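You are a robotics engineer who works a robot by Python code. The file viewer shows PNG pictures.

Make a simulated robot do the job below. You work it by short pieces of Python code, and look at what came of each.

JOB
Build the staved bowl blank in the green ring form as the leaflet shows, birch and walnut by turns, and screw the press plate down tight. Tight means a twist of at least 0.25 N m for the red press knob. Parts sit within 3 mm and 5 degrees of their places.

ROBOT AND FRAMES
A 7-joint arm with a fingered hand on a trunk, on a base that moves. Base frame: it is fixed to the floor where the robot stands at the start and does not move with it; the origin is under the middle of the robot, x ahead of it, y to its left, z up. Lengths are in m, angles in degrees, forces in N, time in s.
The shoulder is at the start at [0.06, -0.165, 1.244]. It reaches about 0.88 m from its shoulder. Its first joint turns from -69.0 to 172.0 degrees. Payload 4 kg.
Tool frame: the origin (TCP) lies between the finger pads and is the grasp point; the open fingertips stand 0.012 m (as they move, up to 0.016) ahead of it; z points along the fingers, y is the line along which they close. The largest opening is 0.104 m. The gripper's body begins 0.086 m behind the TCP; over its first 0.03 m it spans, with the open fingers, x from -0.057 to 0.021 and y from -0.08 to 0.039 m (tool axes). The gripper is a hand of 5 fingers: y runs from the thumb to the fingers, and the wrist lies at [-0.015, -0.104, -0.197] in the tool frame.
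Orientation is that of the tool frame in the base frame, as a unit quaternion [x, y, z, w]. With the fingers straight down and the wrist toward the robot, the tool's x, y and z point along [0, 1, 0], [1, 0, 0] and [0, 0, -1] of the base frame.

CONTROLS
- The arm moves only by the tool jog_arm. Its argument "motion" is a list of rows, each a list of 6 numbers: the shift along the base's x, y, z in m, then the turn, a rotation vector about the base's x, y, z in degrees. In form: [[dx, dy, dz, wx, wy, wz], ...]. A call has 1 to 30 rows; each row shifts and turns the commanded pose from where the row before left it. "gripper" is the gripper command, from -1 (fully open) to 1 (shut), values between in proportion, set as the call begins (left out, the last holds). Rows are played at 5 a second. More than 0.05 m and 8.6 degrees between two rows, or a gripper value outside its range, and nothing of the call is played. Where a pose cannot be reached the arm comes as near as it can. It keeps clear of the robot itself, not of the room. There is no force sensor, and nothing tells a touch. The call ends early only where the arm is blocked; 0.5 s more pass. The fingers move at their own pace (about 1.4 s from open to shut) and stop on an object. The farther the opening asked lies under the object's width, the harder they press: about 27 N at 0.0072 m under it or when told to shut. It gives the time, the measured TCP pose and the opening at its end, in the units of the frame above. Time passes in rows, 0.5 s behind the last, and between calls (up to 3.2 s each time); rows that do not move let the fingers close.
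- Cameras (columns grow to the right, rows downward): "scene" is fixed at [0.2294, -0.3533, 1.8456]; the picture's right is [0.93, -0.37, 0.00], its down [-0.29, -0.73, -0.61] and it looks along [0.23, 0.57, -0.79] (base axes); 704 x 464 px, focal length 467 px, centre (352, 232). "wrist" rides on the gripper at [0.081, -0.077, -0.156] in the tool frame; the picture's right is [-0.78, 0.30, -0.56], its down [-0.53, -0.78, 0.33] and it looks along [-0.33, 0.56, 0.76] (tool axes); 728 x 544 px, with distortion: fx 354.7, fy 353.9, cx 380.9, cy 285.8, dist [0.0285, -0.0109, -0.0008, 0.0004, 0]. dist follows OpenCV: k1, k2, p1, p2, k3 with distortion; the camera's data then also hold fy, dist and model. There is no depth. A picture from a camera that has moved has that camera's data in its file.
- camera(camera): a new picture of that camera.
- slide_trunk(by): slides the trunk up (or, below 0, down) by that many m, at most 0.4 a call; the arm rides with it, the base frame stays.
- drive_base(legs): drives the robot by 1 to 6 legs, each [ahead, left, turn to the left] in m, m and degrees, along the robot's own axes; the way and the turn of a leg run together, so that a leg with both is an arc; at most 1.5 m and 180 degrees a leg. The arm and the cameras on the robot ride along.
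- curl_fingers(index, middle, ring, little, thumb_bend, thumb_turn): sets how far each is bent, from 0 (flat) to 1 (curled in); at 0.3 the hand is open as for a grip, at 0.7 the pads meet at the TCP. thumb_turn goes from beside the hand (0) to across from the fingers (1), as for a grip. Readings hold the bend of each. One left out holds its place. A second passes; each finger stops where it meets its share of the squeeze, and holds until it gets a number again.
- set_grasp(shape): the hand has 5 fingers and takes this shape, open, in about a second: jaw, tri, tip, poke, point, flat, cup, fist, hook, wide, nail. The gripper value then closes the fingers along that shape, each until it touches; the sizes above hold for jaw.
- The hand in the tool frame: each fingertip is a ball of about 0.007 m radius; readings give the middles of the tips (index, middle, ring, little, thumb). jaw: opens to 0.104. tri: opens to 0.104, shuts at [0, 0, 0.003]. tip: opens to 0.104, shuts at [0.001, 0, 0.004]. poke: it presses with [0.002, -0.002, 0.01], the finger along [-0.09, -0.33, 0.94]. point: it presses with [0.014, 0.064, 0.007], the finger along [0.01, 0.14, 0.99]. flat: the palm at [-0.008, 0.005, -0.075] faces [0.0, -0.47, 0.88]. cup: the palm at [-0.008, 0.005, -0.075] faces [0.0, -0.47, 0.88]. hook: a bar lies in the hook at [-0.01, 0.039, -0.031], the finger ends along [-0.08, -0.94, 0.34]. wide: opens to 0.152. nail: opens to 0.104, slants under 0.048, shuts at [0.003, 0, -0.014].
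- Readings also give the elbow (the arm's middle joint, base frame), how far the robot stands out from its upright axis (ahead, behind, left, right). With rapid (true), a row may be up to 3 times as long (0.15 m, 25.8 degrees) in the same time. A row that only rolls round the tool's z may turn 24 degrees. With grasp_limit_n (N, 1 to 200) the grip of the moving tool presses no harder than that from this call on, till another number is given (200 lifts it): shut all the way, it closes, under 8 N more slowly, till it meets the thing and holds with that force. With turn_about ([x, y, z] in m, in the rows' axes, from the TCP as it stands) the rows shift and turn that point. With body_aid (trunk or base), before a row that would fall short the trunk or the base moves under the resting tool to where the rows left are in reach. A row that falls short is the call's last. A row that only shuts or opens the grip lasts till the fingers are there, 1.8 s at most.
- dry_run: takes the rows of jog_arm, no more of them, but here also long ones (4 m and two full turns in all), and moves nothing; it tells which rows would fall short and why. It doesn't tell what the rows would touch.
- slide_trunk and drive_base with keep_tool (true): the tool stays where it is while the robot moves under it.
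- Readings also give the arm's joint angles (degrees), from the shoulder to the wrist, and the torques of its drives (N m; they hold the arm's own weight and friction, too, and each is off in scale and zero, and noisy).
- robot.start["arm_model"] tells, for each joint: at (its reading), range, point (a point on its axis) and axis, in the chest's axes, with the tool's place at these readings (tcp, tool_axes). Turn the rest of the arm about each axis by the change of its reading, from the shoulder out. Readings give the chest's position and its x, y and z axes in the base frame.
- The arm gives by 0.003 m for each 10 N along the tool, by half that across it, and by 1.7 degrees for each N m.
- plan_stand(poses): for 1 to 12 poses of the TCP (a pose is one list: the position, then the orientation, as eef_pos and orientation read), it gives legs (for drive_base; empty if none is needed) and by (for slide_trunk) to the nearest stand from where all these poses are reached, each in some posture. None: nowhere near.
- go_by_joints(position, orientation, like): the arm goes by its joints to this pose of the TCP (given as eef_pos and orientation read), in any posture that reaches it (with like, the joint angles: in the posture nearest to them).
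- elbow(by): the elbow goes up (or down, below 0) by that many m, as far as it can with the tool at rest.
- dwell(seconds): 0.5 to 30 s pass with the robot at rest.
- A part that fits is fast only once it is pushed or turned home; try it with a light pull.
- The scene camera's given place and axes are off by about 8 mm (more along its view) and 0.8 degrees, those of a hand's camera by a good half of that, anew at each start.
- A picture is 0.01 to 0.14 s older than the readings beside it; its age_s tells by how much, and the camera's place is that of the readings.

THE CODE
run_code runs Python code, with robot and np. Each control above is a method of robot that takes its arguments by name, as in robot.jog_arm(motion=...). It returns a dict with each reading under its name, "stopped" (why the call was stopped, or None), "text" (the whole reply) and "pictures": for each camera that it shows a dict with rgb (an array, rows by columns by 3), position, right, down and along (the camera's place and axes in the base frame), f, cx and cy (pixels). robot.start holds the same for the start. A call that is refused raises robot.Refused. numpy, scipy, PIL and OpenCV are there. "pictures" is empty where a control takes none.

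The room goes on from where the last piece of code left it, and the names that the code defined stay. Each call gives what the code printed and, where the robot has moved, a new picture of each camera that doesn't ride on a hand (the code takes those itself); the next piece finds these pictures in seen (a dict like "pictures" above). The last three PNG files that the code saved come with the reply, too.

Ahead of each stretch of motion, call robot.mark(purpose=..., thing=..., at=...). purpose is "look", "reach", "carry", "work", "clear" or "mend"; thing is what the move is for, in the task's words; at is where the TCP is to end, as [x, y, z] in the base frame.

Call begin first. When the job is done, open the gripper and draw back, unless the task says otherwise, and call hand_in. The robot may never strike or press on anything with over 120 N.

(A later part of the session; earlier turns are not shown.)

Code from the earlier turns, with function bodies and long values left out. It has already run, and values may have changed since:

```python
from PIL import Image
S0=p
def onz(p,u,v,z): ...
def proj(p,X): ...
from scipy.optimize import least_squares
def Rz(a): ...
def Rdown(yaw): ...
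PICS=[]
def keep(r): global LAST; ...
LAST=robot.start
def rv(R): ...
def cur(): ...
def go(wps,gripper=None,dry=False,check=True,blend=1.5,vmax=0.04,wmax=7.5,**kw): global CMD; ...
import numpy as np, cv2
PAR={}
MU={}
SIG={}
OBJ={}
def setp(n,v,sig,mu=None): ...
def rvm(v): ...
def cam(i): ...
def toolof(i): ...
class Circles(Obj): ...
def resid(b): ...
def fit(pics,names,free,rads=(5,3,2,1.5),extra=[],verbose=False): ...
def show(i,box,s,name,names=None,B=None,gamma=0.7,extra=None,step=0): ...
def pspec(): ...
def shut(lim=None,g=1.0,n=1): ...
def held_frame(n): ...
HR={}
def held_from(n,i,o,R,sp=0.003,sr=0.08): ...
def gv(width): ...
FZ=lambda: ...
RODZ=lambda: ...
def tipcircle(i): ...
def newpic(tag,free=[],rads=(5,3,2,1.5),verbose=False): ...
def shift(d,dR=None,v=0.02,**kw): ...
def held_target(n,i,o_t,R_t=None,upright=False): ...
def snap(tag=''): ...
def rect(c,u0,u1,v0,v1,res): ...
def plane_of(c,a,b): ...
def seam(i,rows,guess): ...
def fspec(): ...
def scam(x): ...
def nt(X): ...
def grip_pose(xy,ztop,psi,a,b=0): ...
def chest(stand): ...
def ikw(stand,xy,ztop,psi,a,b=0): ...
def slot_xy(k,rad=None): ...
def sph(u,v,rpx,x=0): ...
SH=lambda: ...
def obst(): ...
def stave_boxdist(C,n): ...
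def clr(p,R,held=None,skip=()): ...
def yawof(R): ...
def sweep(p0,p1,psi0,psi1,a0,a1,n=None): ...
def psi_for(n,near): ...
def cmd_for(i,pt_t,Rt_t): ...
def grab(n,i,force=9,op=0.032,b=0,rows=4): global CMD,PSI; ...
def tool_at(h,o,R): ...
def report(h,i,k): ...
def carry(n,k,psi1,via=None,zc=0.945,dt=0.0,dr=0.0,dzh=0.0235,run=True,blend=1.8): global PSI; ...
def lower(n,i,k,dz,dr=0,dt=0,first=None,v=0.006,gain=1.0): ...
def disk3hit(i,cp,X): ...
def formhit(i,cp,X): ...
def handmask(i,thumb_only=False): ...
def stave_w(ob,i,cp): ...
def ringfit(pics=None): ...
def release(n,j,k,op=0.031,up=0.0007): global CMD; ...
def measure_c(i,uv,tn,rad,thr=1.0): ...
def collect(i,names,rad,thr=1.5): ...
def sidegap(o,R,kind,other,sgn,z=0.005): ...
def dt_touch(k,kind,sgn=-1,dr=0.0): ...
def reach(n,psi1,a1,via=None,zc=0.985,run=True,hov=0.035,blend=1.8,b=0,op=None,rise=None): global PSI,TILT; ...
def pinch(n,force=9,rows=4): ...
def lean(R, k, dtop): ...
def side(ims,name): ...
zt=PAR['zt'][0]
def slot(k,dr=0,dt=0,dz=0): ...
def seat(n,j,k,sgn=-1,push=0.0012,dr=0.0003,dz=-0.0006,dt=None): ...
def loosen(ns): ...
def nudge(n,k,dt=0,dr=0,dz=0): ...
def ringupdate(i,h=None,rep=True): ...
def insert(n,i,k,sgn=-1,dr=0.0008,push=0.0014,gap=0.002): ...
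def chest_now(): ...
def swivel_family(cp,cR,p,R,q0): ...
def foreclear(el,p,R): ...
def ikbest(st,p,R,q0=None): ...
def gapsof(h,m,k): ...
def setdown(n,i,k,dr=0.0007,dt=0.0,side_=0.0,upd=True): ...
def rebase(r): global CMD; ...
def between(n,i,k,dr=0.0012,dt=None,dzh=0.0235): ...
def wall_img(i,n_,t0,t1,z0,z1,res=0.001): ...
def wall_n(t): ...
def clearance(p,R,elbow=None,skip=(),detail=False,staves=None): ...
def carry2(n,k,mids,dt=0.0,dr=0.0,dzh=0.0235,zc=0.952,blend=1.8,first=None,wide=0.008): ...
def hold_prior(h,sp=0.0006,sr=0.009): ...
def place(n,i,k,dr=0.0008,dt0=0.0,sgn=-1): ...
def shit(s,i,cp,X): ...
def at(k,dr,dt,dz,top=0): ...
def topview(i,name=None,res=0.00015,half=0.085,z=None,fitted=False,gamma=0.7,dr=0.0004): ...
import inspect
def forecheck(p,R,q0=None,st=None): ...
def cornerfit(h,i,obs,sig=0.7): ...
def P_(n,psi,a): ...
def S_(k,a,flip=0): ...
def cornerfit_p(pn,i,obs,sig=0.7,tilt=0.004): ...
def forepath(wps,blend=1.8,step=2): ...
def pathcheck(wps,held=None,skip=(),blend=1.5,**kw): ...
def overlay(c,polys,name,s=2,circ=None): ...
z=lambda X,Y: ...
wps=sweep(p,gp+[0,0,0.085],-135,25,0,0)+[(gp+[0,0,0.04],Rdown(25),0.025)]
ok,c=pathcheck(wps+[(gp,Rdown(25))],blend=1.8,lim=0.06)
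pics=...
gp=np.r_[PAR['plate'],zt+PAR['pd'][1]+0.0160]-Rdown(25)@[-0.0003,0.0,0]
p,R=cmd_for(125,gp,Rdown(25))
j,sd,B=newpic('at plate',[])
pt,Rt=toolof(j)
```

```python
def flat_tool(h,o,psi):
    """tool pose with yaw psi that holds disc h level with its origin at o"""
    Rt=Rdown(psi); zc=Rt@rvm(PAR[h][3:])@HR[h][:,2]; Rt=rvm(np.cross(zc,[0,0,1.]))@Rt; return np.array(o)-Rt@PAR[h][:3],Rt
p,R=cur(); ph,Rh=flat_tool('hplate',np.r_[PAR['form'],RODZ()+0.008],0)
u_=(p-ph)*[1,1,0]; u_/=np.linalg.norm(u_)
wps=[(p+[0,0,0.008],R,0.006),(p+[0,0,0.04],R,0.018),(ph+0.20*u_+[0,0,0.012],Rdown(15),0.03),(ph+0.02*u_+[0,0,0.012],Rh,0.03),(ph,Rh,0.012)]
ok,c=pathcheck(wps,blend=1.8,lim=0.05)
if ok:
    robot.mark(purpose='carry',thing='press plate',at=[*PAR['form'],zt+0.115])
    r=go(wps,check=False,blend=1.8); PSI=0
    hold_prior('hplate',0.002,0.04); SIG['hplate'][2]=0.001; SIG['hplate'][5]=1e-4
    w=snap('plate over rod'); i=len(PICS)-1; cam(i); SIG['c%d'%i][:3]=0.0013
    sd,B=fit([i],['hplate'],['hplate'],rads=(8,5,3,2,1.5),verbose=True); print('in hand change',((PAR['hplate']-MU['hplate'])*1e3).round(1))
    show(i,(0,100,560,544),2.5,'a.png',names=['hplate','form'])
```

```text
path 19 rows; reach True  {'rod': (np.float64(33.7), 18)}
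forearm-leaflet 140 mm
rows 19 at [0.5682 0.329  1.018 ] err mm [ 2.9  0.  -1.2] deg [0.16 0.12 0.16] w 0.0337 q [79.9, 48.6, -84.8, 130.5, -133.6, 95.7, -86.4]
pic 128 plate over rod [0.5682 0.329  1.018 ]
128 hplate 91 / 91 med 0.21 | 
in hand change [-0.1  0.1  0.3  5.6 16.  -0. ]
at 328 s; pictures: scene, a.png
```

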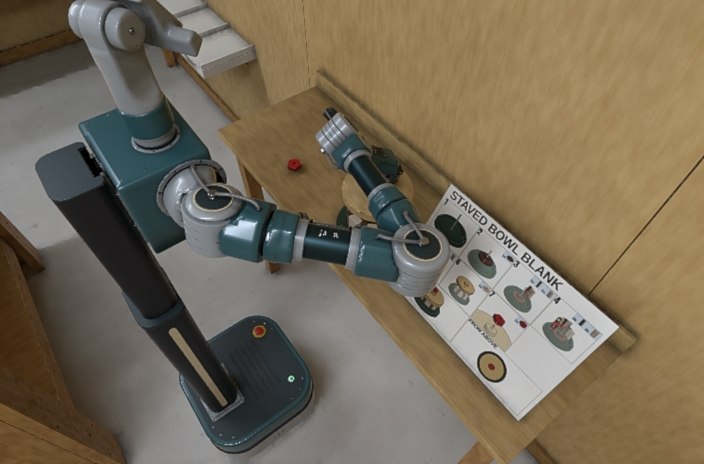

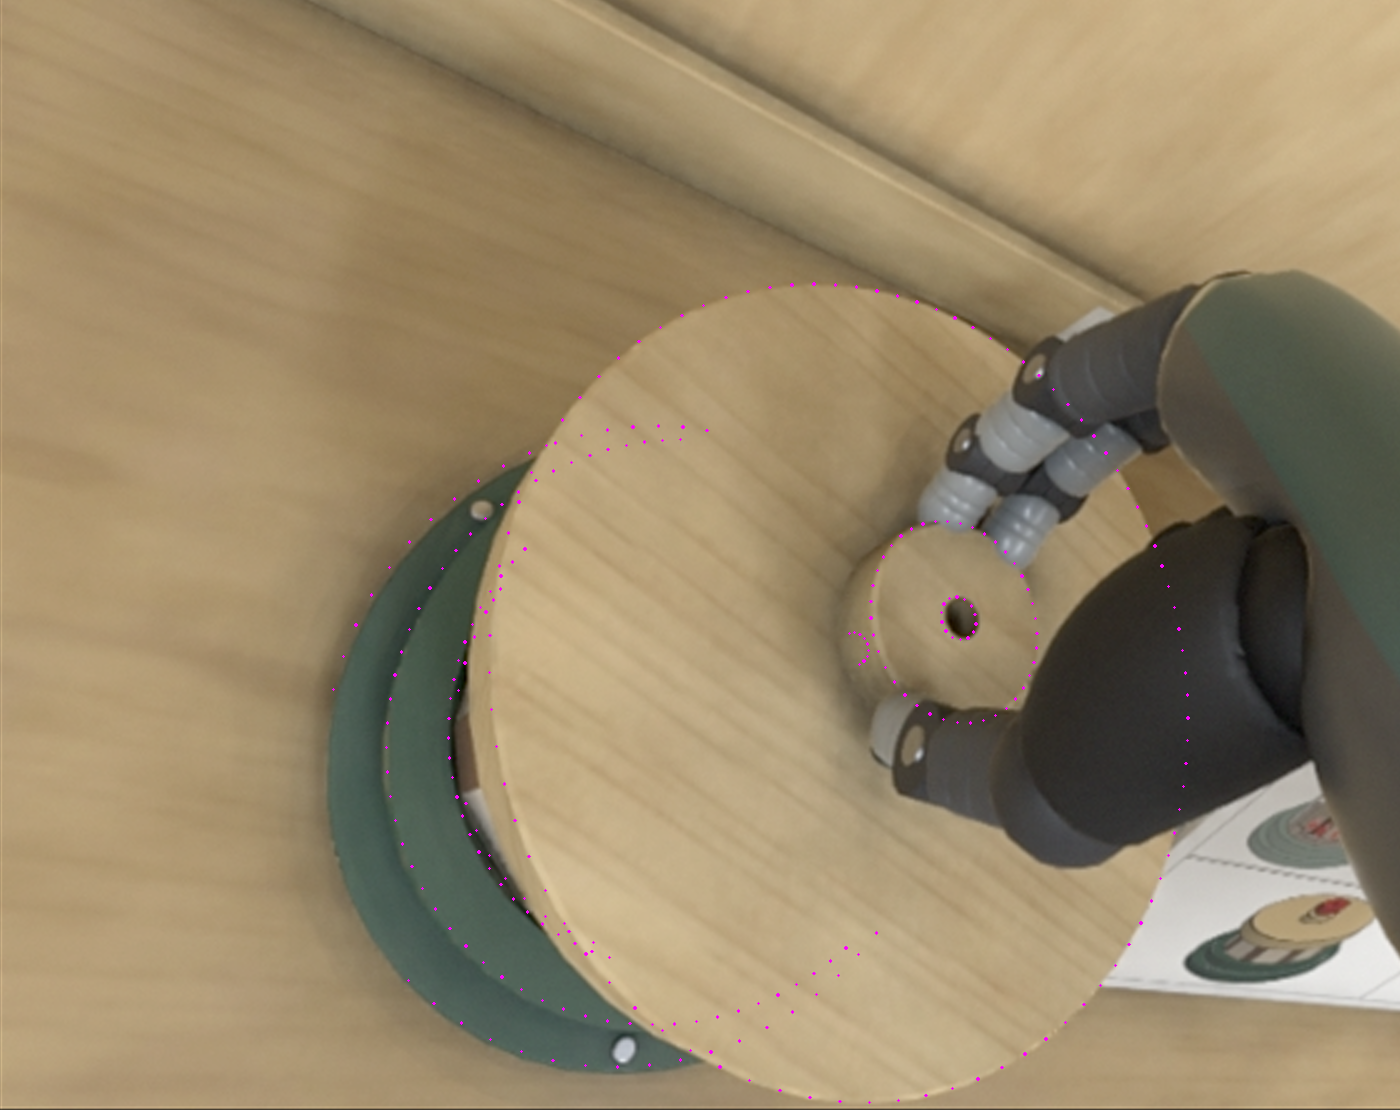

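```python
def blob(i,uv0,r=9):
    a=PICS[i]['rgb'].astype(float); u,v=np.round(uv0).astype(int)
    if u<r+1 or v<r+1 or u>726-r or v>542-r: return None
    P=a[v-r:v+r+1,u-r:u+r+1]; red=P[...,0]; gr=P[...,1]-P[...,0]
    Y,X=np.mgrid[-r:r+1,-r:r+1]; rr=np.hypot(X,Y)
    ring=(rr>r-2.5)&(rr<r); bg=np.median(red[ring])
    if np.median(gr[ring])<3 or np.mean(gr[ring]>1)<0.7: return None
    pk=np.percentile(red[rr<r-3],92)
    if pk-bg<22: return None
    from scipy.ndimage import label,binary_fill_holes
    up_=cv2.resize(red,None,fx=4,fy=4,interpolation=cv2.INTER_CUBIC); M=up_>bg+0.4*(pk-bg); L,n=label(M); 
    best=None
    for l in range(1,n+1):
        mk=binary_fill_holes(L==l)
        if mk[0].any() or mk[-1].any() or mk[:,0].any() or mk[:,-1].any() or mk.sum()<16*12: continue
        yy,xx=np.nonzero(mk); best=np.array([u-r+(xx.mean()+0.5)/4-0.5,v-r+(yy.mean()+0.5)/4-0.5])
    return best
s1=blob(128,(481/2.5,100+510/2.5)); s2=blob(128,(624/2.5,100+1049/2.5)); print(s1,s2)
S0=[onz(cam(128),s,zt+0.017) for s in (s1,s2)]
for s in S0: d=s[:2]-PAR['form']; print(np.hypot(*d),np.degrees(np.arctan2(d[1],d[0])))
a0=np.degrees(np.arctan2(*(S0[0][:2]-PAR['form'])[::-1])); a1=np.degrees(np.arctan2(*(S0[1][:2]-PAR['form'])[::-1]))%360; step=a1-a0; print(step)
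SCR={}
for k in range(3):
    ang=a0+120*k; X=np.r_[PAR['form']+0.0985*np.array([np.cos(np.radians(ang)),np.sin(np.radians(ang))]),zt+0.017]; ob=[]
    for j in range(len(PICS)-1):
        c=cam(j)
        if np.linalg.norm(c['position']-X)>0.36 or (X-c['position'])@c['along']<0.1: continue
        uv=proj(c,X[None])[0]; b_=blob(j,uv)
        if b_ is not None and np.linalg.norm(b_-uv)<4: ob.append((j,b_))
    if len(ob)>2:
        s=least_squares(lambda x:np.concatenate([proj(cam(j),x[None])[0]-b_ for j,b_ in ob]),X,loss='soft_l1',f_scale=0.4,x_scale=0.001); d=s.x[:2]-PAR['form']; SCR[k]=s.x
        print(k,len(ob),'r %.4f ang %.2f z %.4f'%(np.hypot(*d),np.degrees(np.arctan2(d[1],d[0])),s.x[2]-zt),'res',np.median(abs(s.fun)).round(2))
    else: print(k,len(ob))
```

```text
[192.33787129 303.73360149] [249.63789683 520.12524802]
Traceback (most recent call last):
  File "code137", line 19, in <module>
    S0=[onz(cam(128),s,zt+0.017) for s in (s1,s2)]
        ~~~^^^^^^^^^^^^^^^^^^^^^
TypeError: onz() missing 1 required positional argument: 'z'
at 328 s; pictures: none, as the robot has not moved
```

```python
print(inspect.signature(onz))
S0=[onz(cam(128),s[0],s[1],zt+0.017) for s in (s1,s2)]
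for s in S0: d=s[:2]-PAR['form']; print(np.hypot(*d),np.degrees(np.arctan2(d[1],d[0])))
a0=np.degrees(np.arctan2(*(S0[0][:2]-PAR['form'])[::-1])); a1=np.degrees(np.arctan2(*(S0[1][:2]-PAR['form'])[::-1]))%360; step=a1-a0; print(step)
SCR={}; SOB={}
for k in range(3):
    ang=a0+120*k; X=np.r_[PAR['form']+0.0985*np.array([np.cos(np.radians(ang)),np.sin(np.radians(ang))]),zt+0.017]; ob=[]
    for j in range(len(PICS)-1):
        c=cam(j)
        if np.linalg.norm(c['position']-X)>0.36 or (X-c['position'])@c['along']<0.1: continue
        uv=proj(c,X[None])[0]; b_=blob(j,uv)
        if b_ is not None and np.linalg.norm(b_-uv)<5: ob.append((j,b_))
    SOB[k]=ob
    if len(ob)>2:
        s=least_squares(lambda x:np.concatenate([proj(cam(j),x[None])[0]-b_ for j,b_ in ob]),X,loss='soft_l1',f_scale=0.4,x_scale=0.001); d=s.x[:2]-PAR['form']; SCR[k]=s.x
        print(k,len(ob),'r %.4f ang %.2f z %.4f'%(np.hypot(*d),np.degrees(np.arctan2(d[1],d[0])),s.x[2]-zt),'res',np.median(abs(s.fun)).round(2),[j for j,_ in ob])
    else: print(k,len(ob))
```

```text
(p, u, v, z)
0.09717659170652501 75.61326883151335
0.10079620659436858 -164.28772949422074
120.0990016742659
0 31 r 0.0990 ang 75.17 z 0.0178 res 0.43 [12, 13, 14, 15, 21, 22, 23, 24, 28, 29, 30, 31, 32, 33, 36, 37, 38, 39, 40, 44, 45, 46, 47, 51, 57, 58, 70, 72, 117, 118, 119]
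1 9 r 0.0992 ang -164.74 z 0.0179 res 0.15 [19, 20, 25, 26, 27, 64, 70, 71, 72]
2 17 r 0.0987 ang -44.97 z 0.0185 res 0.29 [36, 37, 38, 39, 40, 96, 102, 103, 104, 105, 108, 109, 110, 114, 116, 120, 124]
at 328 s; pictures: none, as the robot has not moved
```

```python
def plate_hit(name):
    def hit(i,cp,X):
        o,R=OBJ[name].frame(i); Y=(X-o)@R; c=(cp-o)@R; own=(Y[:,2]>-0.001)&(Y[:,2]<0.036)&(np.hypot(Y[:,0],Y[:,1])<0.0885); H=np.zeros(len(X),bool)
        for z in (0,0.01,PAR['pd'][1]):
            t=(z-Y[:,2])/(c[2]-Y[:,2]); q=Y+t[:,None]*(c-Y); H|=(t>0)&(np.hypot(q[:,0],q[:,1])<PAR['pd'][0]+0.002)
        return H&~own
    return hit
OBJ['hplate'].hit=plate_hit('hplate')
SCRW=np.array([np.r_[PAR['form']+0.099*np.array([np.cos(np.radians(a)),np.sin(np.radians(a))]),zt+0.018] for a in (75.15,195.15,315.15)])
print(((np.array([SCR[k] for k in range(3)])-SCRW)*1e3).round(2)); print(SIG['c128'])
def camfit(i,use_form=True,use_scr=True,verbose=True):
    key='c%d'%i; obs=[]
    for it,rad in enumerate((4,2.5,1.5)):
        Bf=collect(i,['form'],rad) if use_form else []
        obs=[(X,b_) for X in SCRW for b_ in [blob(i,proj(cam(i),X[None])[0])] if b_ is not None] if use_scr else []
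        def f(x):
            PAR[key]=x; c=cam(i); r=[resid(b) for b in Bf]; r=[np.sign(e)*np.sqrt(2*(np.sqrt(1+e**2)-1))*0.5 for e in r]
            return np.concatenate(r+[(proj(c,X[None])[0]-b_)/0.25 for X,b_ in obs]+[(x-MU[key])/SIG[key]])
        s=least_squares(f,PAR[key],x_scale=0.001); PAR[key]=s.x
    if verbose: print('cam',(s.x*1e3).round(2),'n',[len(b['idx']) for b in Bf],'screws',[(proj(cam(i),X[None])[0]-b_).round(2) for X,b_ in obs])
def platerep(i,h='hplate'):
    o,R=OBJ[h].frame(i); e=o+R[:,2]*0.008-np.r_[PAR['form'],RODZ()]
    print('hole mouth - rod axis mm',(e[:2]*1e3).round(2),'rim bottom over rod tip %.1f, over stave tops %.1f'%((o[2]-RODZ())*1e3,(o[2]-FZ()-SH())*1e3),'tilt deg',np.degrees(R[:2,2]).round(2)); return e
for uf,us in ((True,False),(False,True),(True,True)):
    PAR['c128'][:]=0; camfit(128,uf,us); platerep(128)
show(128,(100,250,320,544),4,'a.png',names=['hplate','form'])
```

```text
[[-0.03  0.04 -0.19]
 [-0.17 -0.24 -0.07]
 [-0.33  0.03  0.53]]
[0.0013 0.0013 0.0013 0.002  0.002  0.002 ]
cam [ 1.21  0.85  0.41  0.86 -0.7   0.39] n [64] screws []
hole mouth - rod axis mm [ 2.02 -1.36] rim bottom over rod tip 8.0, over stave tops 56.0 tilt deg [ 0.48 -1.04]
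cam [ 1.06  1.15  0.73  0.69 -0.78  1.26] n [] screws [array([-0.08, -0.05]), array([ 0.07, -0.  ])]
hole mouth - rod axis mm [ 1.96 -1.02] rim bottom over rod tip 8.4, over stave tops 56.4 tilt deg [ 0.47 -1.03]
cam [ 1.21  0.94  0.59  1.03 -0.49  1.12] n [63] screws [array([-0.23, -0.12]), array([-0.02,  0.06])]
hole mouth - rod axis mm [ 2.04 -1.18] rim bottom over rod tip 8.2, over stave tops 56.2 tilt deg [ 0.49 -1.05]
at 328 s; pictures: a.png
```

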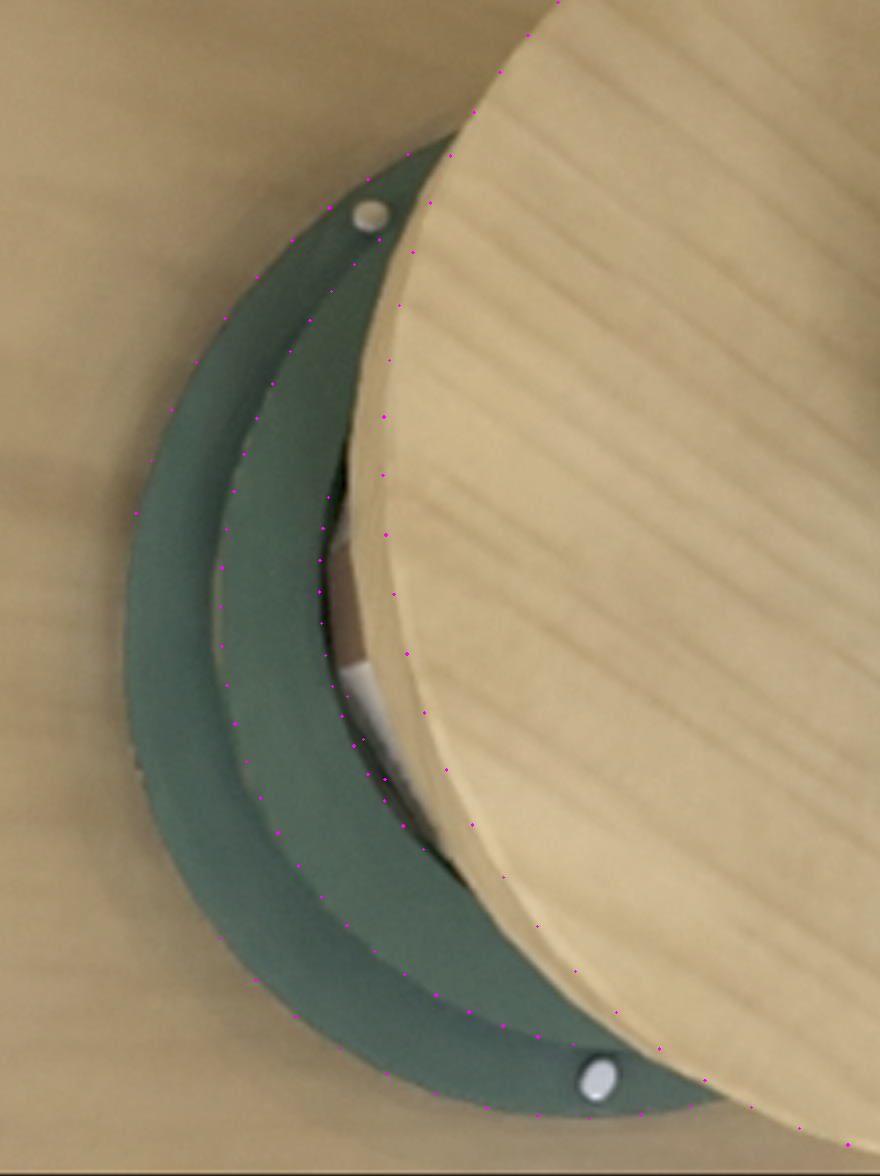

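```python
def platepic(tag,sp=0.001,sr=0.02,rads=(4,3,2,1.5),h='hplate'):
    w=snap(tag); i=len(PICS)-1; cam(i); SIG['c%d'%i][:3]=0.0013; PAR['c%d'%i][:]=PAR['c%d'%(i-1)]*[.6,.6,.6,1,1,1]
    hold_prior(h,sp,sr); SIG[h][2]=0.001; SIG[h][5]=1e-4
    fit([i],[h],[h],rads=rads,verbose=True); print('in hand change',((PAR[h]-MU[h])*1e3).round(1)); camfit(i); e=platerep(i); print('torques',LAST['joint torques']); return i,e
i=128; print('torques',LAST['joint torques'])
p,R=held_target('hplate',i,np.r_[PAR['form'],RODZ()+0.0015],upright=True)
r=go([(p,R,0.003)],check=False,blend=1.0)
i,e=platepic('plate at tip')
```

```text
torques [15.1, -0.94, 7.72, 1.02, -1.04, 0.26, -0.02]
rows 4 at [0.5656 0.3302 1.0116] err mm [ 2.5 -0.5 -0.9] deg [-0.09  0.13  0.08] w 0.033 q [79.4, 47.4, -85.9, 130.5, -135.0, 96.8, -85.8]
pic 129 plate at tip [0.5656 0.3302 1.0116]
129 hplate 91 / 91 med 0.23 | 
in hand change [ 0.   0.1  0.1 -4.7 -1.7  0. ]
cam [-0.07  0.23 -0.94  0.93  0.54 -0.56] n [50] screws [array([-0.19, -0.07]), array([-0.17,  0.08])]
hole mouth - rod axis mm [-0.41  0.08] rim bottom over rod tip 1.3, over stave tops 49.2 tilt deg [-0.24  0.19]
torques [15.65, -0.67, 7.56, 1.01, -1.13, 0.36, -0.1]
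at 329 s; pictures: scene
```

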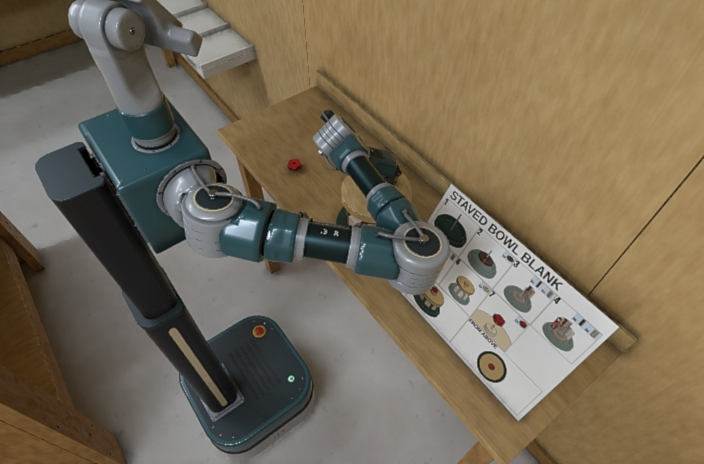

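```python
p,R=held_target('hplate',i,np.r_[PAR['form'],RODZ()-0.011],upright=True)
r=go([(p,R,0.0025)],check=False,blend=1.0)
i,e=platepic('plate on rod')
```

```text
rows 6 at [0.5664 0.3293 1.    ] err mm [ 2.8 -1.2 -0.2] deg [-0.27 -0.11  0.08] w 0.0326 q [78.1, 47.6, -86.9, 129.9, -136.9, 95.6, -85.6]
pic 130 plate on rod [0.5664 0.3293 1.    ]
130 hplate 88 / 90 med 0.21 | 
in hand change [ 0.5 -0.2  0.1  0.3 14.8 -0. ]
cam [-0.77 -0.75 -0.72  0.1   0.86  0.27] n [56] screws [array([-0.19, -0.03]), array([-0.06,  0.1 ])]
hole mouth - rod axis mm [0.76 0.  ] rim bottom over rod tip -11.3, over stave tops 36.7 tilt deg [-0.16 -0.66]
torques [14.65, 0.48, 7.61, 0.82, -1.28, 0.26, -0.06]
at 330 s; pictures: scene
```

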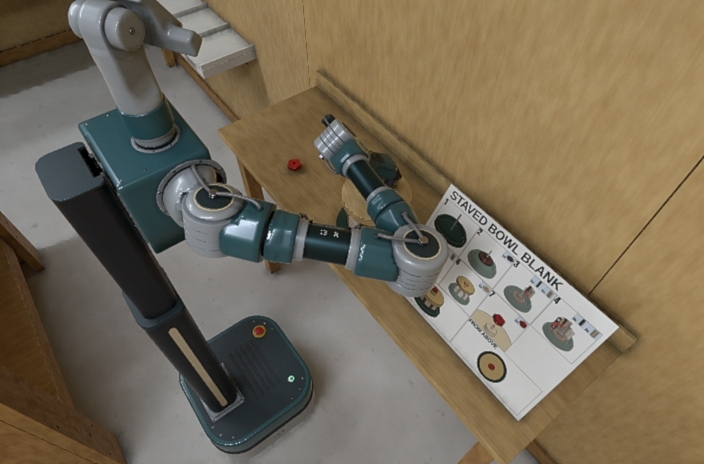

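```python
p,R=held_target('hplate',i,np.r_[PAR['form']+[0.0002,0],FZ()+SH()+0.003],upright=True)
p0,R0=cur(); r=go([(np.r_[p[:2],p0[2]-0.008],R,0.004),(p,R,0.005)],check=False,blend=1.0)
i,e=platepic('plate over staves'); show(i,(60,180,480,544),3,'a.png',names=['hplate'])
```

```text
rows 9 at [0.5648 0.33   0.9665] err mm [ 1.7 -0.8 -0. ] deg [0.06 0.06 0.16] w 0.0321 q [74.8, 46.9, -89.7, 128.6, -141.7, 93.7, -84.2]
pic 131 plate over staves [0.5648 0.33   0.9665]
131 hplate 80 / 83 med 0.28 | 
in hand change [ -0.6   0.1   0.2   2.6 -11.   -0. ]
cam [-0.61 -0.45 -0.98 -0.59  1.2   2.21] n [41] screws [array([-0.24,  0.01]), array([0.07, 0.04])]
hole mouth - rod axis mm [-0.72  0.12] rim bottom over rod tip -44.5, over stave tops 3.4 tilt deg [0.23 0.36]
torques [14.19, -0.36, 6.99, 2.29, -0.83, 0.34, -0.04]
at 332 s; pictures: scene, a.png
```

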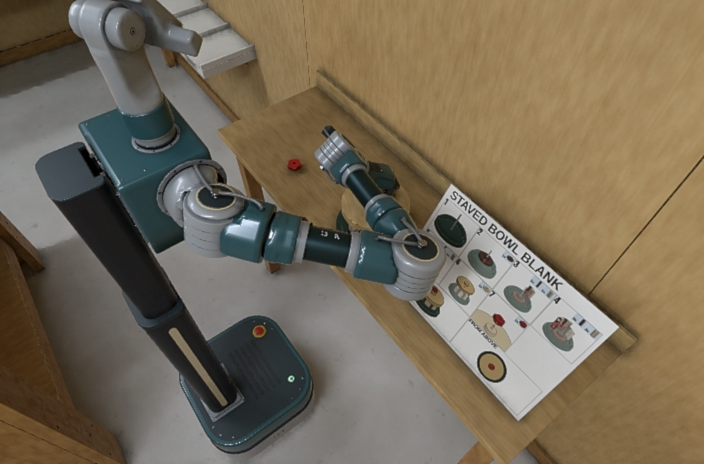

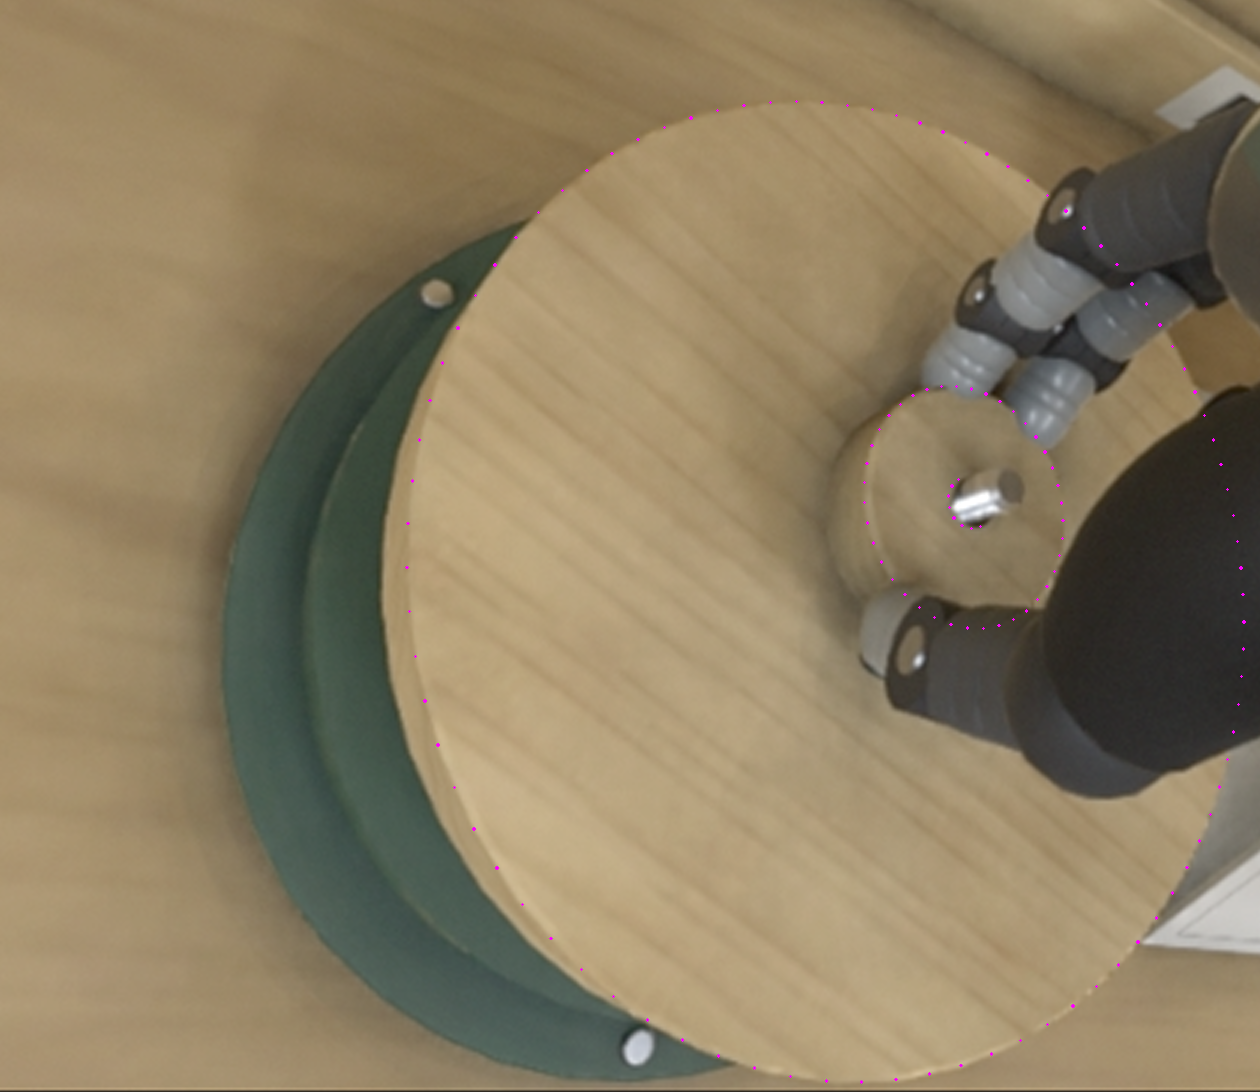

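```python
p,R=held_target('hplate',i,np.r_[PAR['form']+[-0.0002,0],FZ()+SH()-0.0025],upright=True)
r=go([(p,R,0.002)],check=False,blend=1.0)
i,e=platepic('plate down 1')
```

```text
rows 4 at [0.565  0.33   0.9609] err mm [ 1.5 -0.5  0.3] deg [0.34 0.12 0.16] w 0.0321 q [74.0, 47.3, -90.1, 128.4, -142.8, 92.5, -84.0]
pic 132 plate down 1 [0.565  0.33   0.9609]
132 hplate 81 / 82 med 0.23 | 
in hand change [-0.5 -0.1 -0.   6.7 -6.4 -0. ]
cam [-0.24 -0.51  0.01 -0.42  0.4   1.29] n [39] screws [array([-0.18, -0.06]), array([0.05, 0.04])]
hole mouth - rod axis mm [-0.21 -0.28] rim bottom over rod tip -50.4, over stave tops -2.4 tilt deg [0.52 0.21]
torques [14.3, 0.9, 7.39, 2.43, -1.07, 0.56, -0.05]
at 333 s; pictures: scene
```

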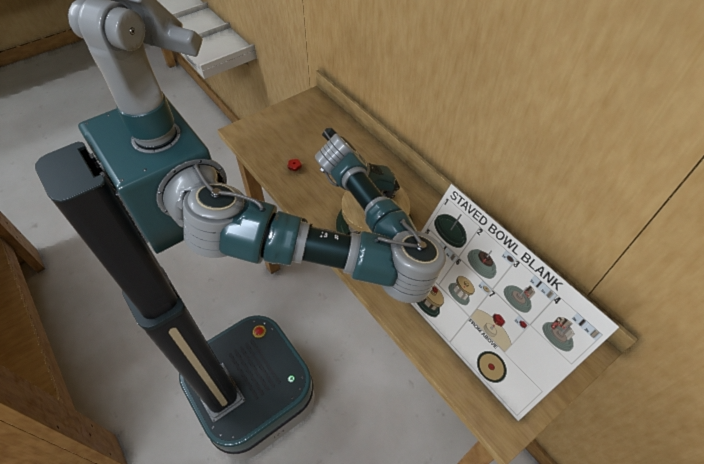

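```python
p,R=held_target('hplate',i,np.r_[PAR['form']+[-0.0001,0],FZ()+SH()-0.008],upright=True)
r=go([(p,R,0.0018)],check=False,blend=1.0)
i,e=platepic('plate down 2')
```

```text
rows 5 at [0.5651 0.3298 0.9589] err mm [ 1.7 -0.9  3.9] deg [-0.11  0.07  0.17] w 0.0322 q [73.7, 47.0, -90.5, 128.3, -143.8, 92.6, -83.7]
pic 133 plate down 2 [0.5651 0.3298 0.9589]
133 hplate 81 / 81 med 0.25 | 
in hand change [ 0.  -0.2 -0.5  5.1  1.3 -0. ]
cam [-0.7  -0.08 -0.27  0.43  0.39  0.69] n [37] screws [array([-0.18, -0.1 ])]
hole mouth - rod axis mm [-0.01 -0.18] rim bottom over rod tip -52.2, over stave tops -4.3 tilt deg [0.31 0.16]
torques [12.02, 0.72, 5.24, 1.02, -0.45, 0.19, -0.14]
at 335 s; pictures: scene
```

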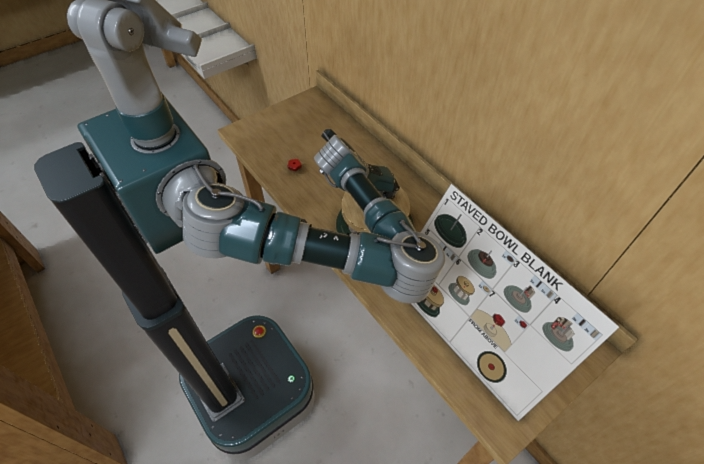

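```python
p,R=cur(); robot.mark(purpose='clear',thing='press plate',at=(p+[0,0,0.004]).tolist())
r=keep(robot.jog_arm(motion=[[0,0,0.004,0,0,0],[0]*6],gripper=gv(0.064),grasp_limit_n=200)); CMD=(p+[0,0,0.004],R); print(r['gripper_width'])
o,Rp=OBJ['hplate'].frame(133); m_=len(PICS); OBJ['hplate'].active=(lambda i,m=m_:127<=i<m)
setp('plate2',np.r_[o-np.r_[PAR['form'],zt],0,0],[0.001,0.001,0.002,0.02,0.02])
OBJ['plate2']=Circles(lambda i:(np.r_[PAR['form'],zt]+PAR['plate2'][:3],rvm(np.r_[PAR['plate2'][3:],0])),pspec,['plate2','pd','form']); OBJ['plate2'].active=(lambda i,m=m_:i>=m); OBJ['plate2'].hit=plate_hit('plate2')
w=snap('plate let go'); i=len(PICS)-1; cam(i); SIG['c%d'%i][:3]=0.0013; PAR['c%d'%i][:]=PAR['c133']; camfit(i)
fit([i],['plate2'],['plate2'],rads=(5,3,2,1.5),verbose=True); platerep(i,'plate2'); show(i,(60,180,480,544),3,'a.png',names=['plate2'])
kp=np.r_[0.44,0.635,zt+0.01]; tiles=[]
for j in range(len(PICS)):
    c=cam(j)
    if (kp-c['position'])@c['along']<0.08: continue
    u,v=proj(c,kp[None])[0]
    if 30<u<690 and 30<v<514:
        a=c['rgb'][int(v)-30:int(v)+30,int(u)-30:int(u)+30].astype(int); n_=((a[...,0]>1.8*a[...,1])&(a[...,0]>50)).sum()
        if n_>100: tiles.append((j,int(u),int(v),n_))
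print(tiles)
```

```text
0.0437
pic 134 plate let go [0.5655 0.3295 0.9593]
cam [-0.63  0.29 -0.03  0.26  1.01  1.4 ] n [39] screws [array([-0.22, -0.03])]
134 plate2 87 / 91 med 0.23 | 
hole mouth - rod axis mm [-0.19 -0.2 ] rim bottom over rod tip -52.2, over stave tops -4.2 tilt deg [0.25 0.17]
[(3, 215, 341, np.int64(1500)), (33, 316, 507, np.int64(2176)), (41, 398, 507, np.int64(2293)), (42, 434, 512, np.int64(2541)), (43, 433, 510, np.int64(2655)), (55, 527, 392, np.int64(161)), (56, 527, 393, np.int64(215)), (81, 590, 254, np.int64(828)), (82, 590, 253, np.int64(819))]
at 336 s; pictures: scene, a.png
```

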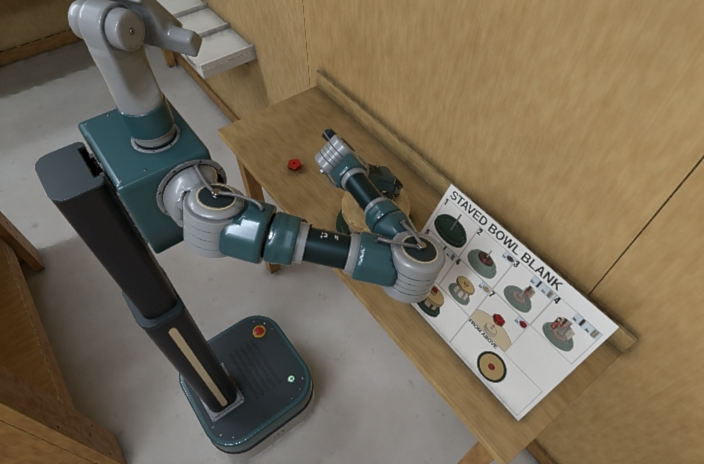

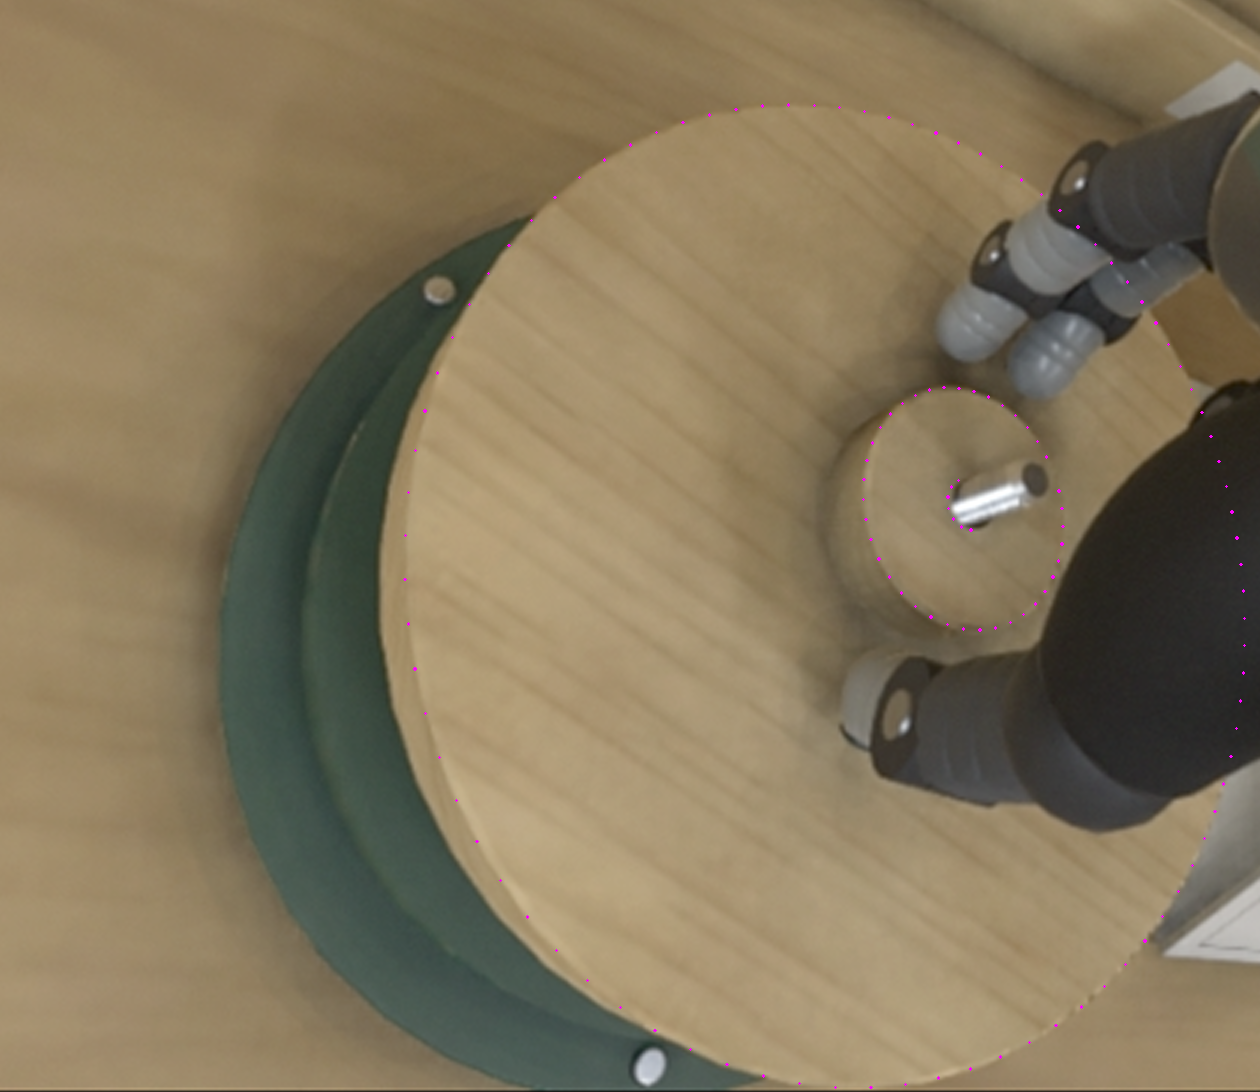

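```python
W=Image.new('RGB',(1500,1000))
for n_,(j,u,v) in enumerate([(3,215,350),(33,316,502),(41,398,502),(43,433,502),(81,590,254)]):
    a=np.pad(PICS[j]['rgb'],((0,50),(0,0),(0,0)))[v-42:v+42,u-42:u+42]
    W.paste(Image.fromarray((255*(a/255.)**0.7).astype(np.uint8)).resize((500,500),Image.BICUBIC),((n_%3)*500,(n_//3)*500))
a=PICS[86]['rgb'][220:330,125:235]; W.paste(Image.fromarray(a).resize((500,500),Image.BICUBIC),(1000,500))
W.save('a.png')
```

```text
at 336 s; pictures: a.png
```

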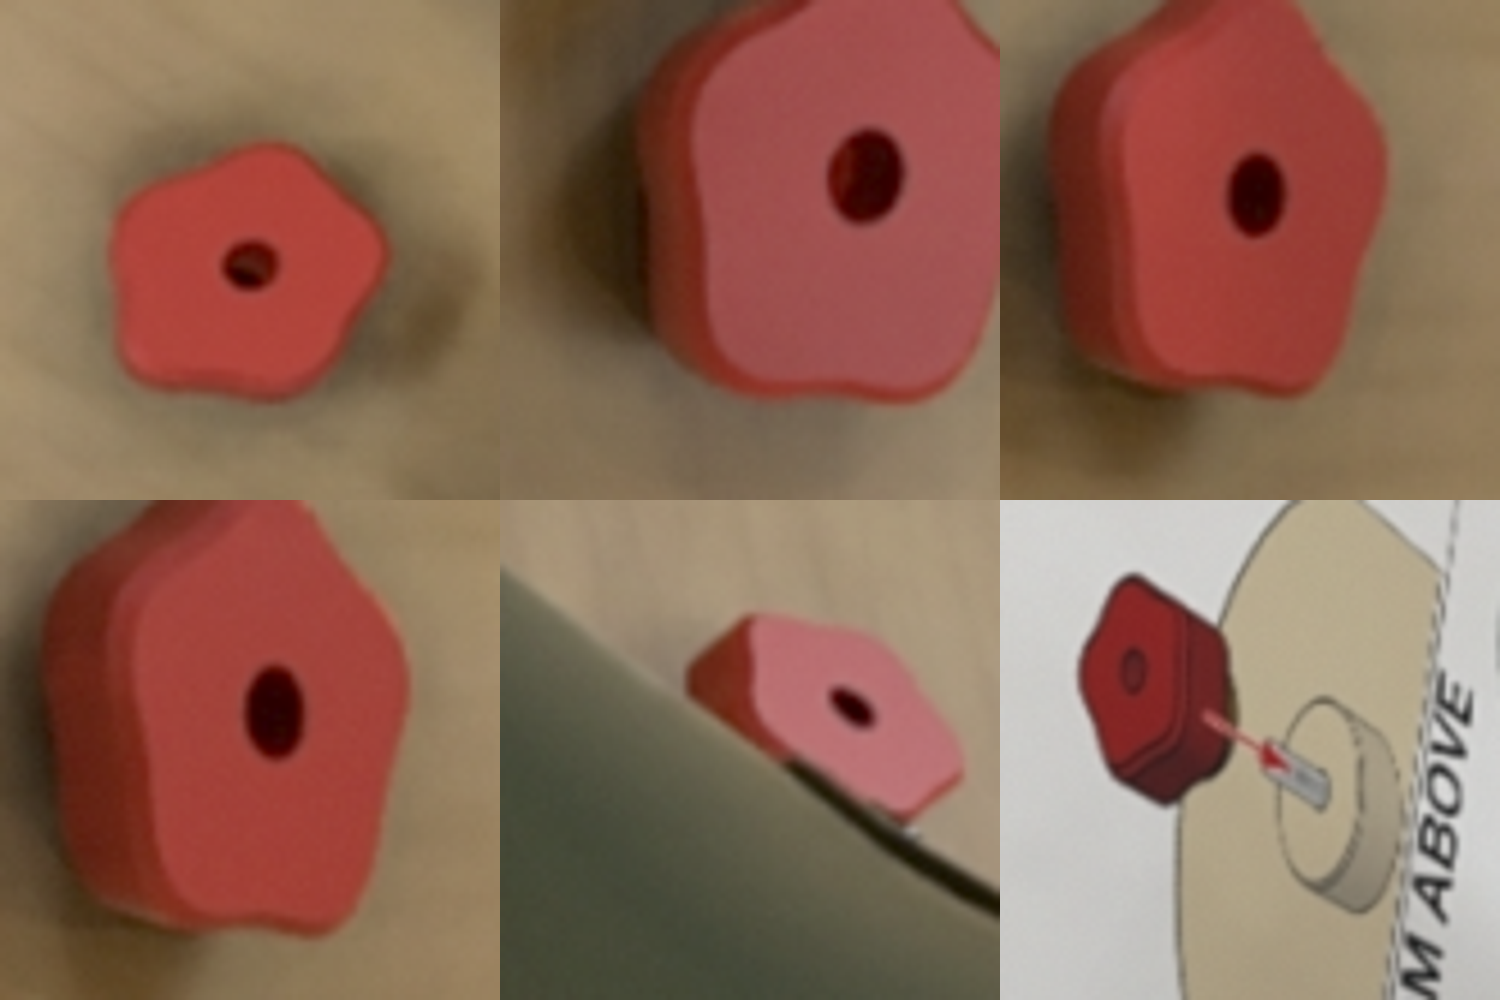

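```python
from scipy.ndimage import label,binary_fill_holes,binary_dilation
def redcontour(i,uv0,r=60,mask=True):
    a=PICS[i]['rgb'].astype(np.float32); u,v=np.round(uv0).astype(int); x0,y0=max(u-r,0),max(v-r,0); P=a[y0:v+r,x0:u+r]
    P=cv2.resize(cv2.GaussianBlur(P,(0,0),0.6),None,fx=4,fy=4,interpolation=cv2.INTER_CUBIC); red=(P[...,0]-P[...,1])/(P[...,0]+P[...,1]+12)
    M=red>KTH; L,n=label(M); l=np.argmax(np.bincount(L.ravel())[1:])+1; mk=binary_fill_holes(L==l)
    cs,_=cv2.findContours(mk.astype(np.uint8),cv2.RETR_EXTERNAL,cv2.CHAIN_APPROX_NONE); c=max(cs,key=len)[::6,0].astype(float)
    ok=(c[:,0]>3)&(c[:,1]>3)&(c[:,0]<mk.shape[1]-4)&(c[:,1]<mk.shape[0]-4)
    # hole: dark spot inside
    inner=cv2.erode(mk.astype(np.uint8),np.ones((25,25),np.uint8))>0; lum=P[...,0]; top=np.percentile(lum[inner],75); lo=lum[inner].min(); hole=None
    D=(lum<lo+0.5*(top-lo))&inner; L2,n2=label(D)
    if n2:
        l=L2[np.unravel_index(np.where(inner,lum,999).argmin(),lum.shape)]; yy,xx=np.nonzero(binary_fill_holes(L2==l)); hole=np.array([x0+(xx.mean()+.5)/4-.5,y0+(yy.mean()+.5)/4-.5,np.sqrt(len(xx)/np.pi)/4])
    return np.c_[x0+(c[ok,0]+.5)/4-.5,y0+(c[ok,1]+.5)/4-.5],hole
KTH=0.26
def rays(i,uv):
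    c=cam(i); return c['position'],np.array([onz(c,u,v,c['position'][2]-0.1) for u,v in uv])-c['position']
def knob_sd(cp,D,o,R,kd):
    """signed distance of the rays from the knob's silhouette; origin: top face's centre"""
    r0,a,hb,ch=kd; c=(cp-o)@R; d=D@R; out=[]
    for z,dr in [(0,-ch),(-0.3*ch,-0.3*ch),(-ch,0),(-hb/2,0),(-hb+ch,0),(-hb,-ch)]:
        q=c+d*((z-c[2])/d[:,2])[:,None]; out.append(np.hypot(q[:,0],q[:,1])-(r0+dr+a*np.cos(5*np.arctan2(q[:,1],q[:,0]))))
    return np.min(out,0)
data=[]
for j,u,v in [(3,215,350),(33,316,492),(41,398,492),(43,433,492)]:
    c_,hole=redcontour(j,(u,v)); data.append((j,*rays(j,c_),hole,c_)); print(j,hole.round(1),len(c_))
def f(x):
    o=np.r_[x[:2],zt+x[2]]; R=Rz(x[3]); out=[]
    for n_,(j,cp,D,hole,_) in enumerate(data):
        oo=o+np.r_[x[8+2*n_:10+2*n_],0]; out+=[knob_sd(cp,D,oo,R,x[4:8])/0.0003*0.3,(proj(cam(j),oo[None])[0]-hole[:2])/0.3,x[8+2*n_:10+2*n_]/0.0006]
    return np.concatenate(out+[[(x[7]-0.0015)/0.001]])
best=min((least_squares(f,np.r_[0.44,0.635,0.022,ph_,0.021,0.0015,0.014,0.0015,np.zeros(8)],loss='soft_l1',x_scale=np.r_[[.001]*3,3,[.001]*12]) for ph_ in (0,24,48)),key=lambda s:s.cost)
x=best.x; print(x[:8].round(4),(x[8:]*1e3).round(1),best.cost); KD=x[4:8].copy(); KO=np.r_[x[:2],zt+x[2]]; KPHI=x[3]%72
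def knob_lines(o,R,kd=None):
    r0,a,hb,ch=KD if kd is None else kd; t=np.linspace(0,2*np.pi,90); out=[]
    for z,dr in [(0,-ch),(-ch,0),(-hb+ch,0)]:
        r=r0+dr+a*np.cos(5*t); out.append(np.c_[r*np.cos(t),r*np.sin(t),np.full(90,z)]@R.T+o)
    out.append(np.c_[0.0045*np.cos(t[::4]),0.0045*np.sin(t[::4]),np.zeros(len(t[::4]))]@R.T+o); return out
W=Image.new('RGB',(1200,1200))
for n_,(j,cp,D,hole,c_) in enumerate(data):
    im=overlay(cam(j),knob_lines(KO+np.r_[x[8+2*n_:10+2*n_],0],Rz(KPHI)),'tmp.jpg',s=6); W.paste(im.crop((hole[0]*6-300,hole[1]*6-300,hole[0]*6+300,hole[1]*6+300)),((n_%2)*600,(n_//2)*600))
W.save('a.png')
```

```text
3 [214.5 352.2   4.2] 90
33 [335.2 489.2   7. ] 144
41 [398.6 492.3   5.8] 129
43 [436.7 495.3   6.2] 140
[ 0.4321  0.6254  0.0208 43.8684  0.0206  0.0013  0.0162  0.0028] [-0.4 -0.1  0.   0.1  0.1 -0.9  0.2  1. ] 34.84517520187937
at 336 s; pictures: a.png
```

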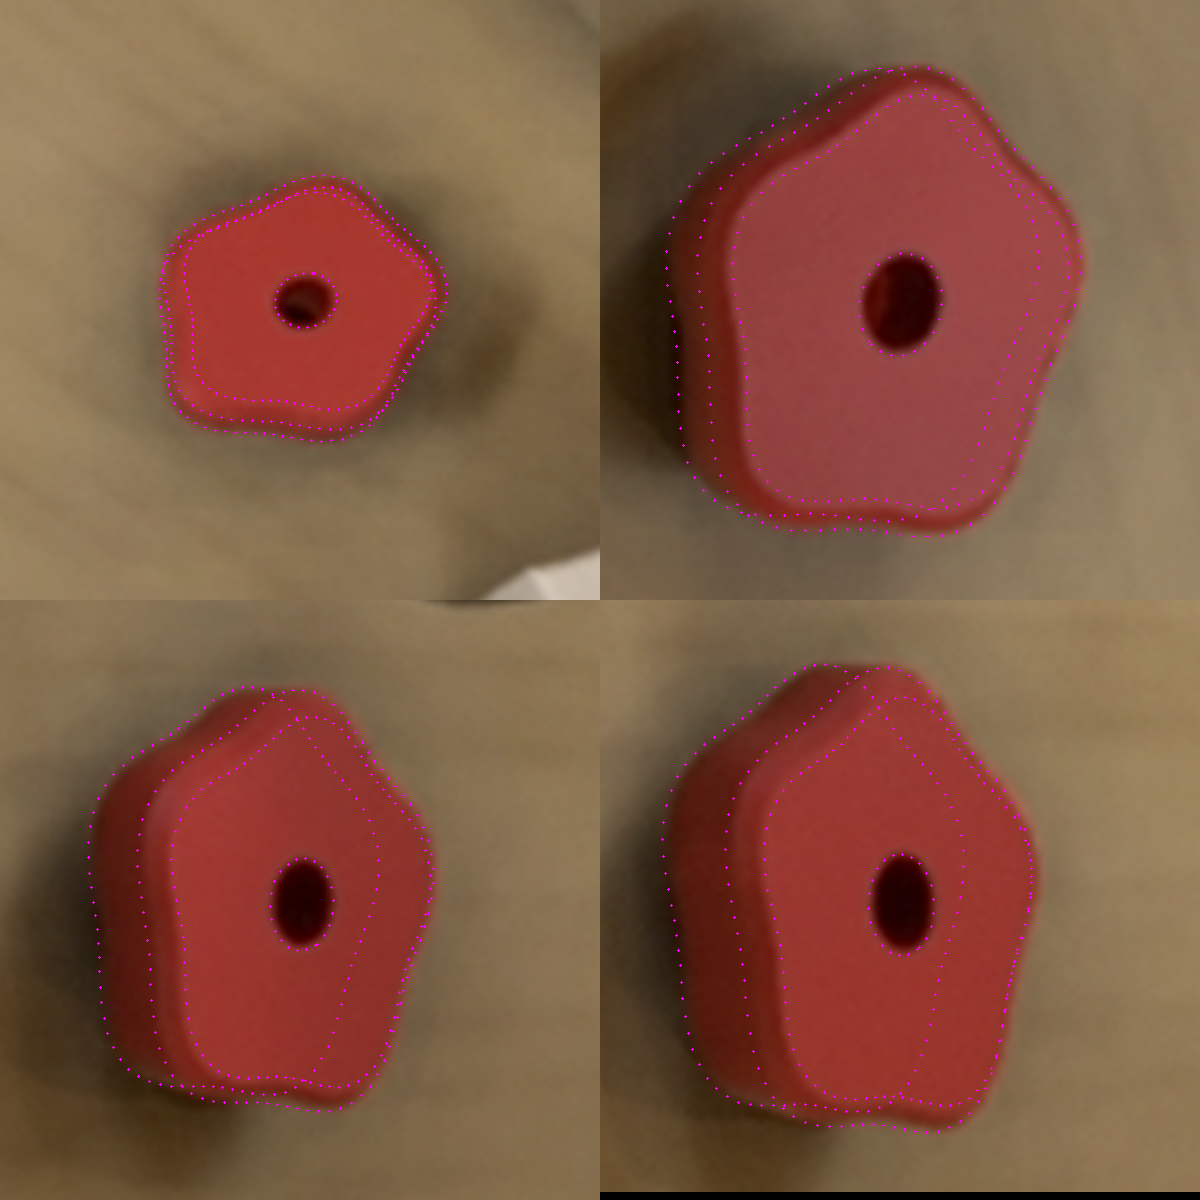

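```python
KG=0.0045   # TCP below the knob's top
gk=KO-[0,0,KG]; Rk=Rdown(KPHI); p,R=cur()
mid=np.r_[0.45*p[:2]+0.55*gk[:2],0.99]
wps=[(p+[0,0,0.02],R,0.015),(p+[0,0,0.045],R,0.03),(mid,Rdown(28)),(gk+[0,0,0.07],Rk),(gk+[0,0,0.035],Rk,0.022)]
ok,c=pathcheck(wps+[(gk,Rk)],blend=1.8,lim=0.03)
if ok:
    robot.mark(purpose='reach',thing='red press knob',at=gk.tolist())
    r=go(wps,check=False,blend=1.8,gripper=gv(0.060)); PSI=KPHI
    w=snap('hover knob'); i=len(PICS)-1; cam(i); SIG['c%d'%i][:3]=0.0013
    overlay(cam(i),knob_lines(KO,Rz(KPHI)),'a.png',s=2)
```

```text
path 15 rows; reach True  {'rod': (np.float64(7.4), 0)}
forearm-leaflet 130 mm
rows 14 at [0.4336 0.6273 0.8911] err mm [ 1.5  1.9 -2.5] deg [ 0.04  0.11 -0.28] w 0.0597 q [69.5, 3.2, -98.6, 102.3, -148.6, 75.9, -101.0]
pic 135 hover knob [0.4336 0.6273 0.8911]
at 339 s; pictures: scene, a.png
```

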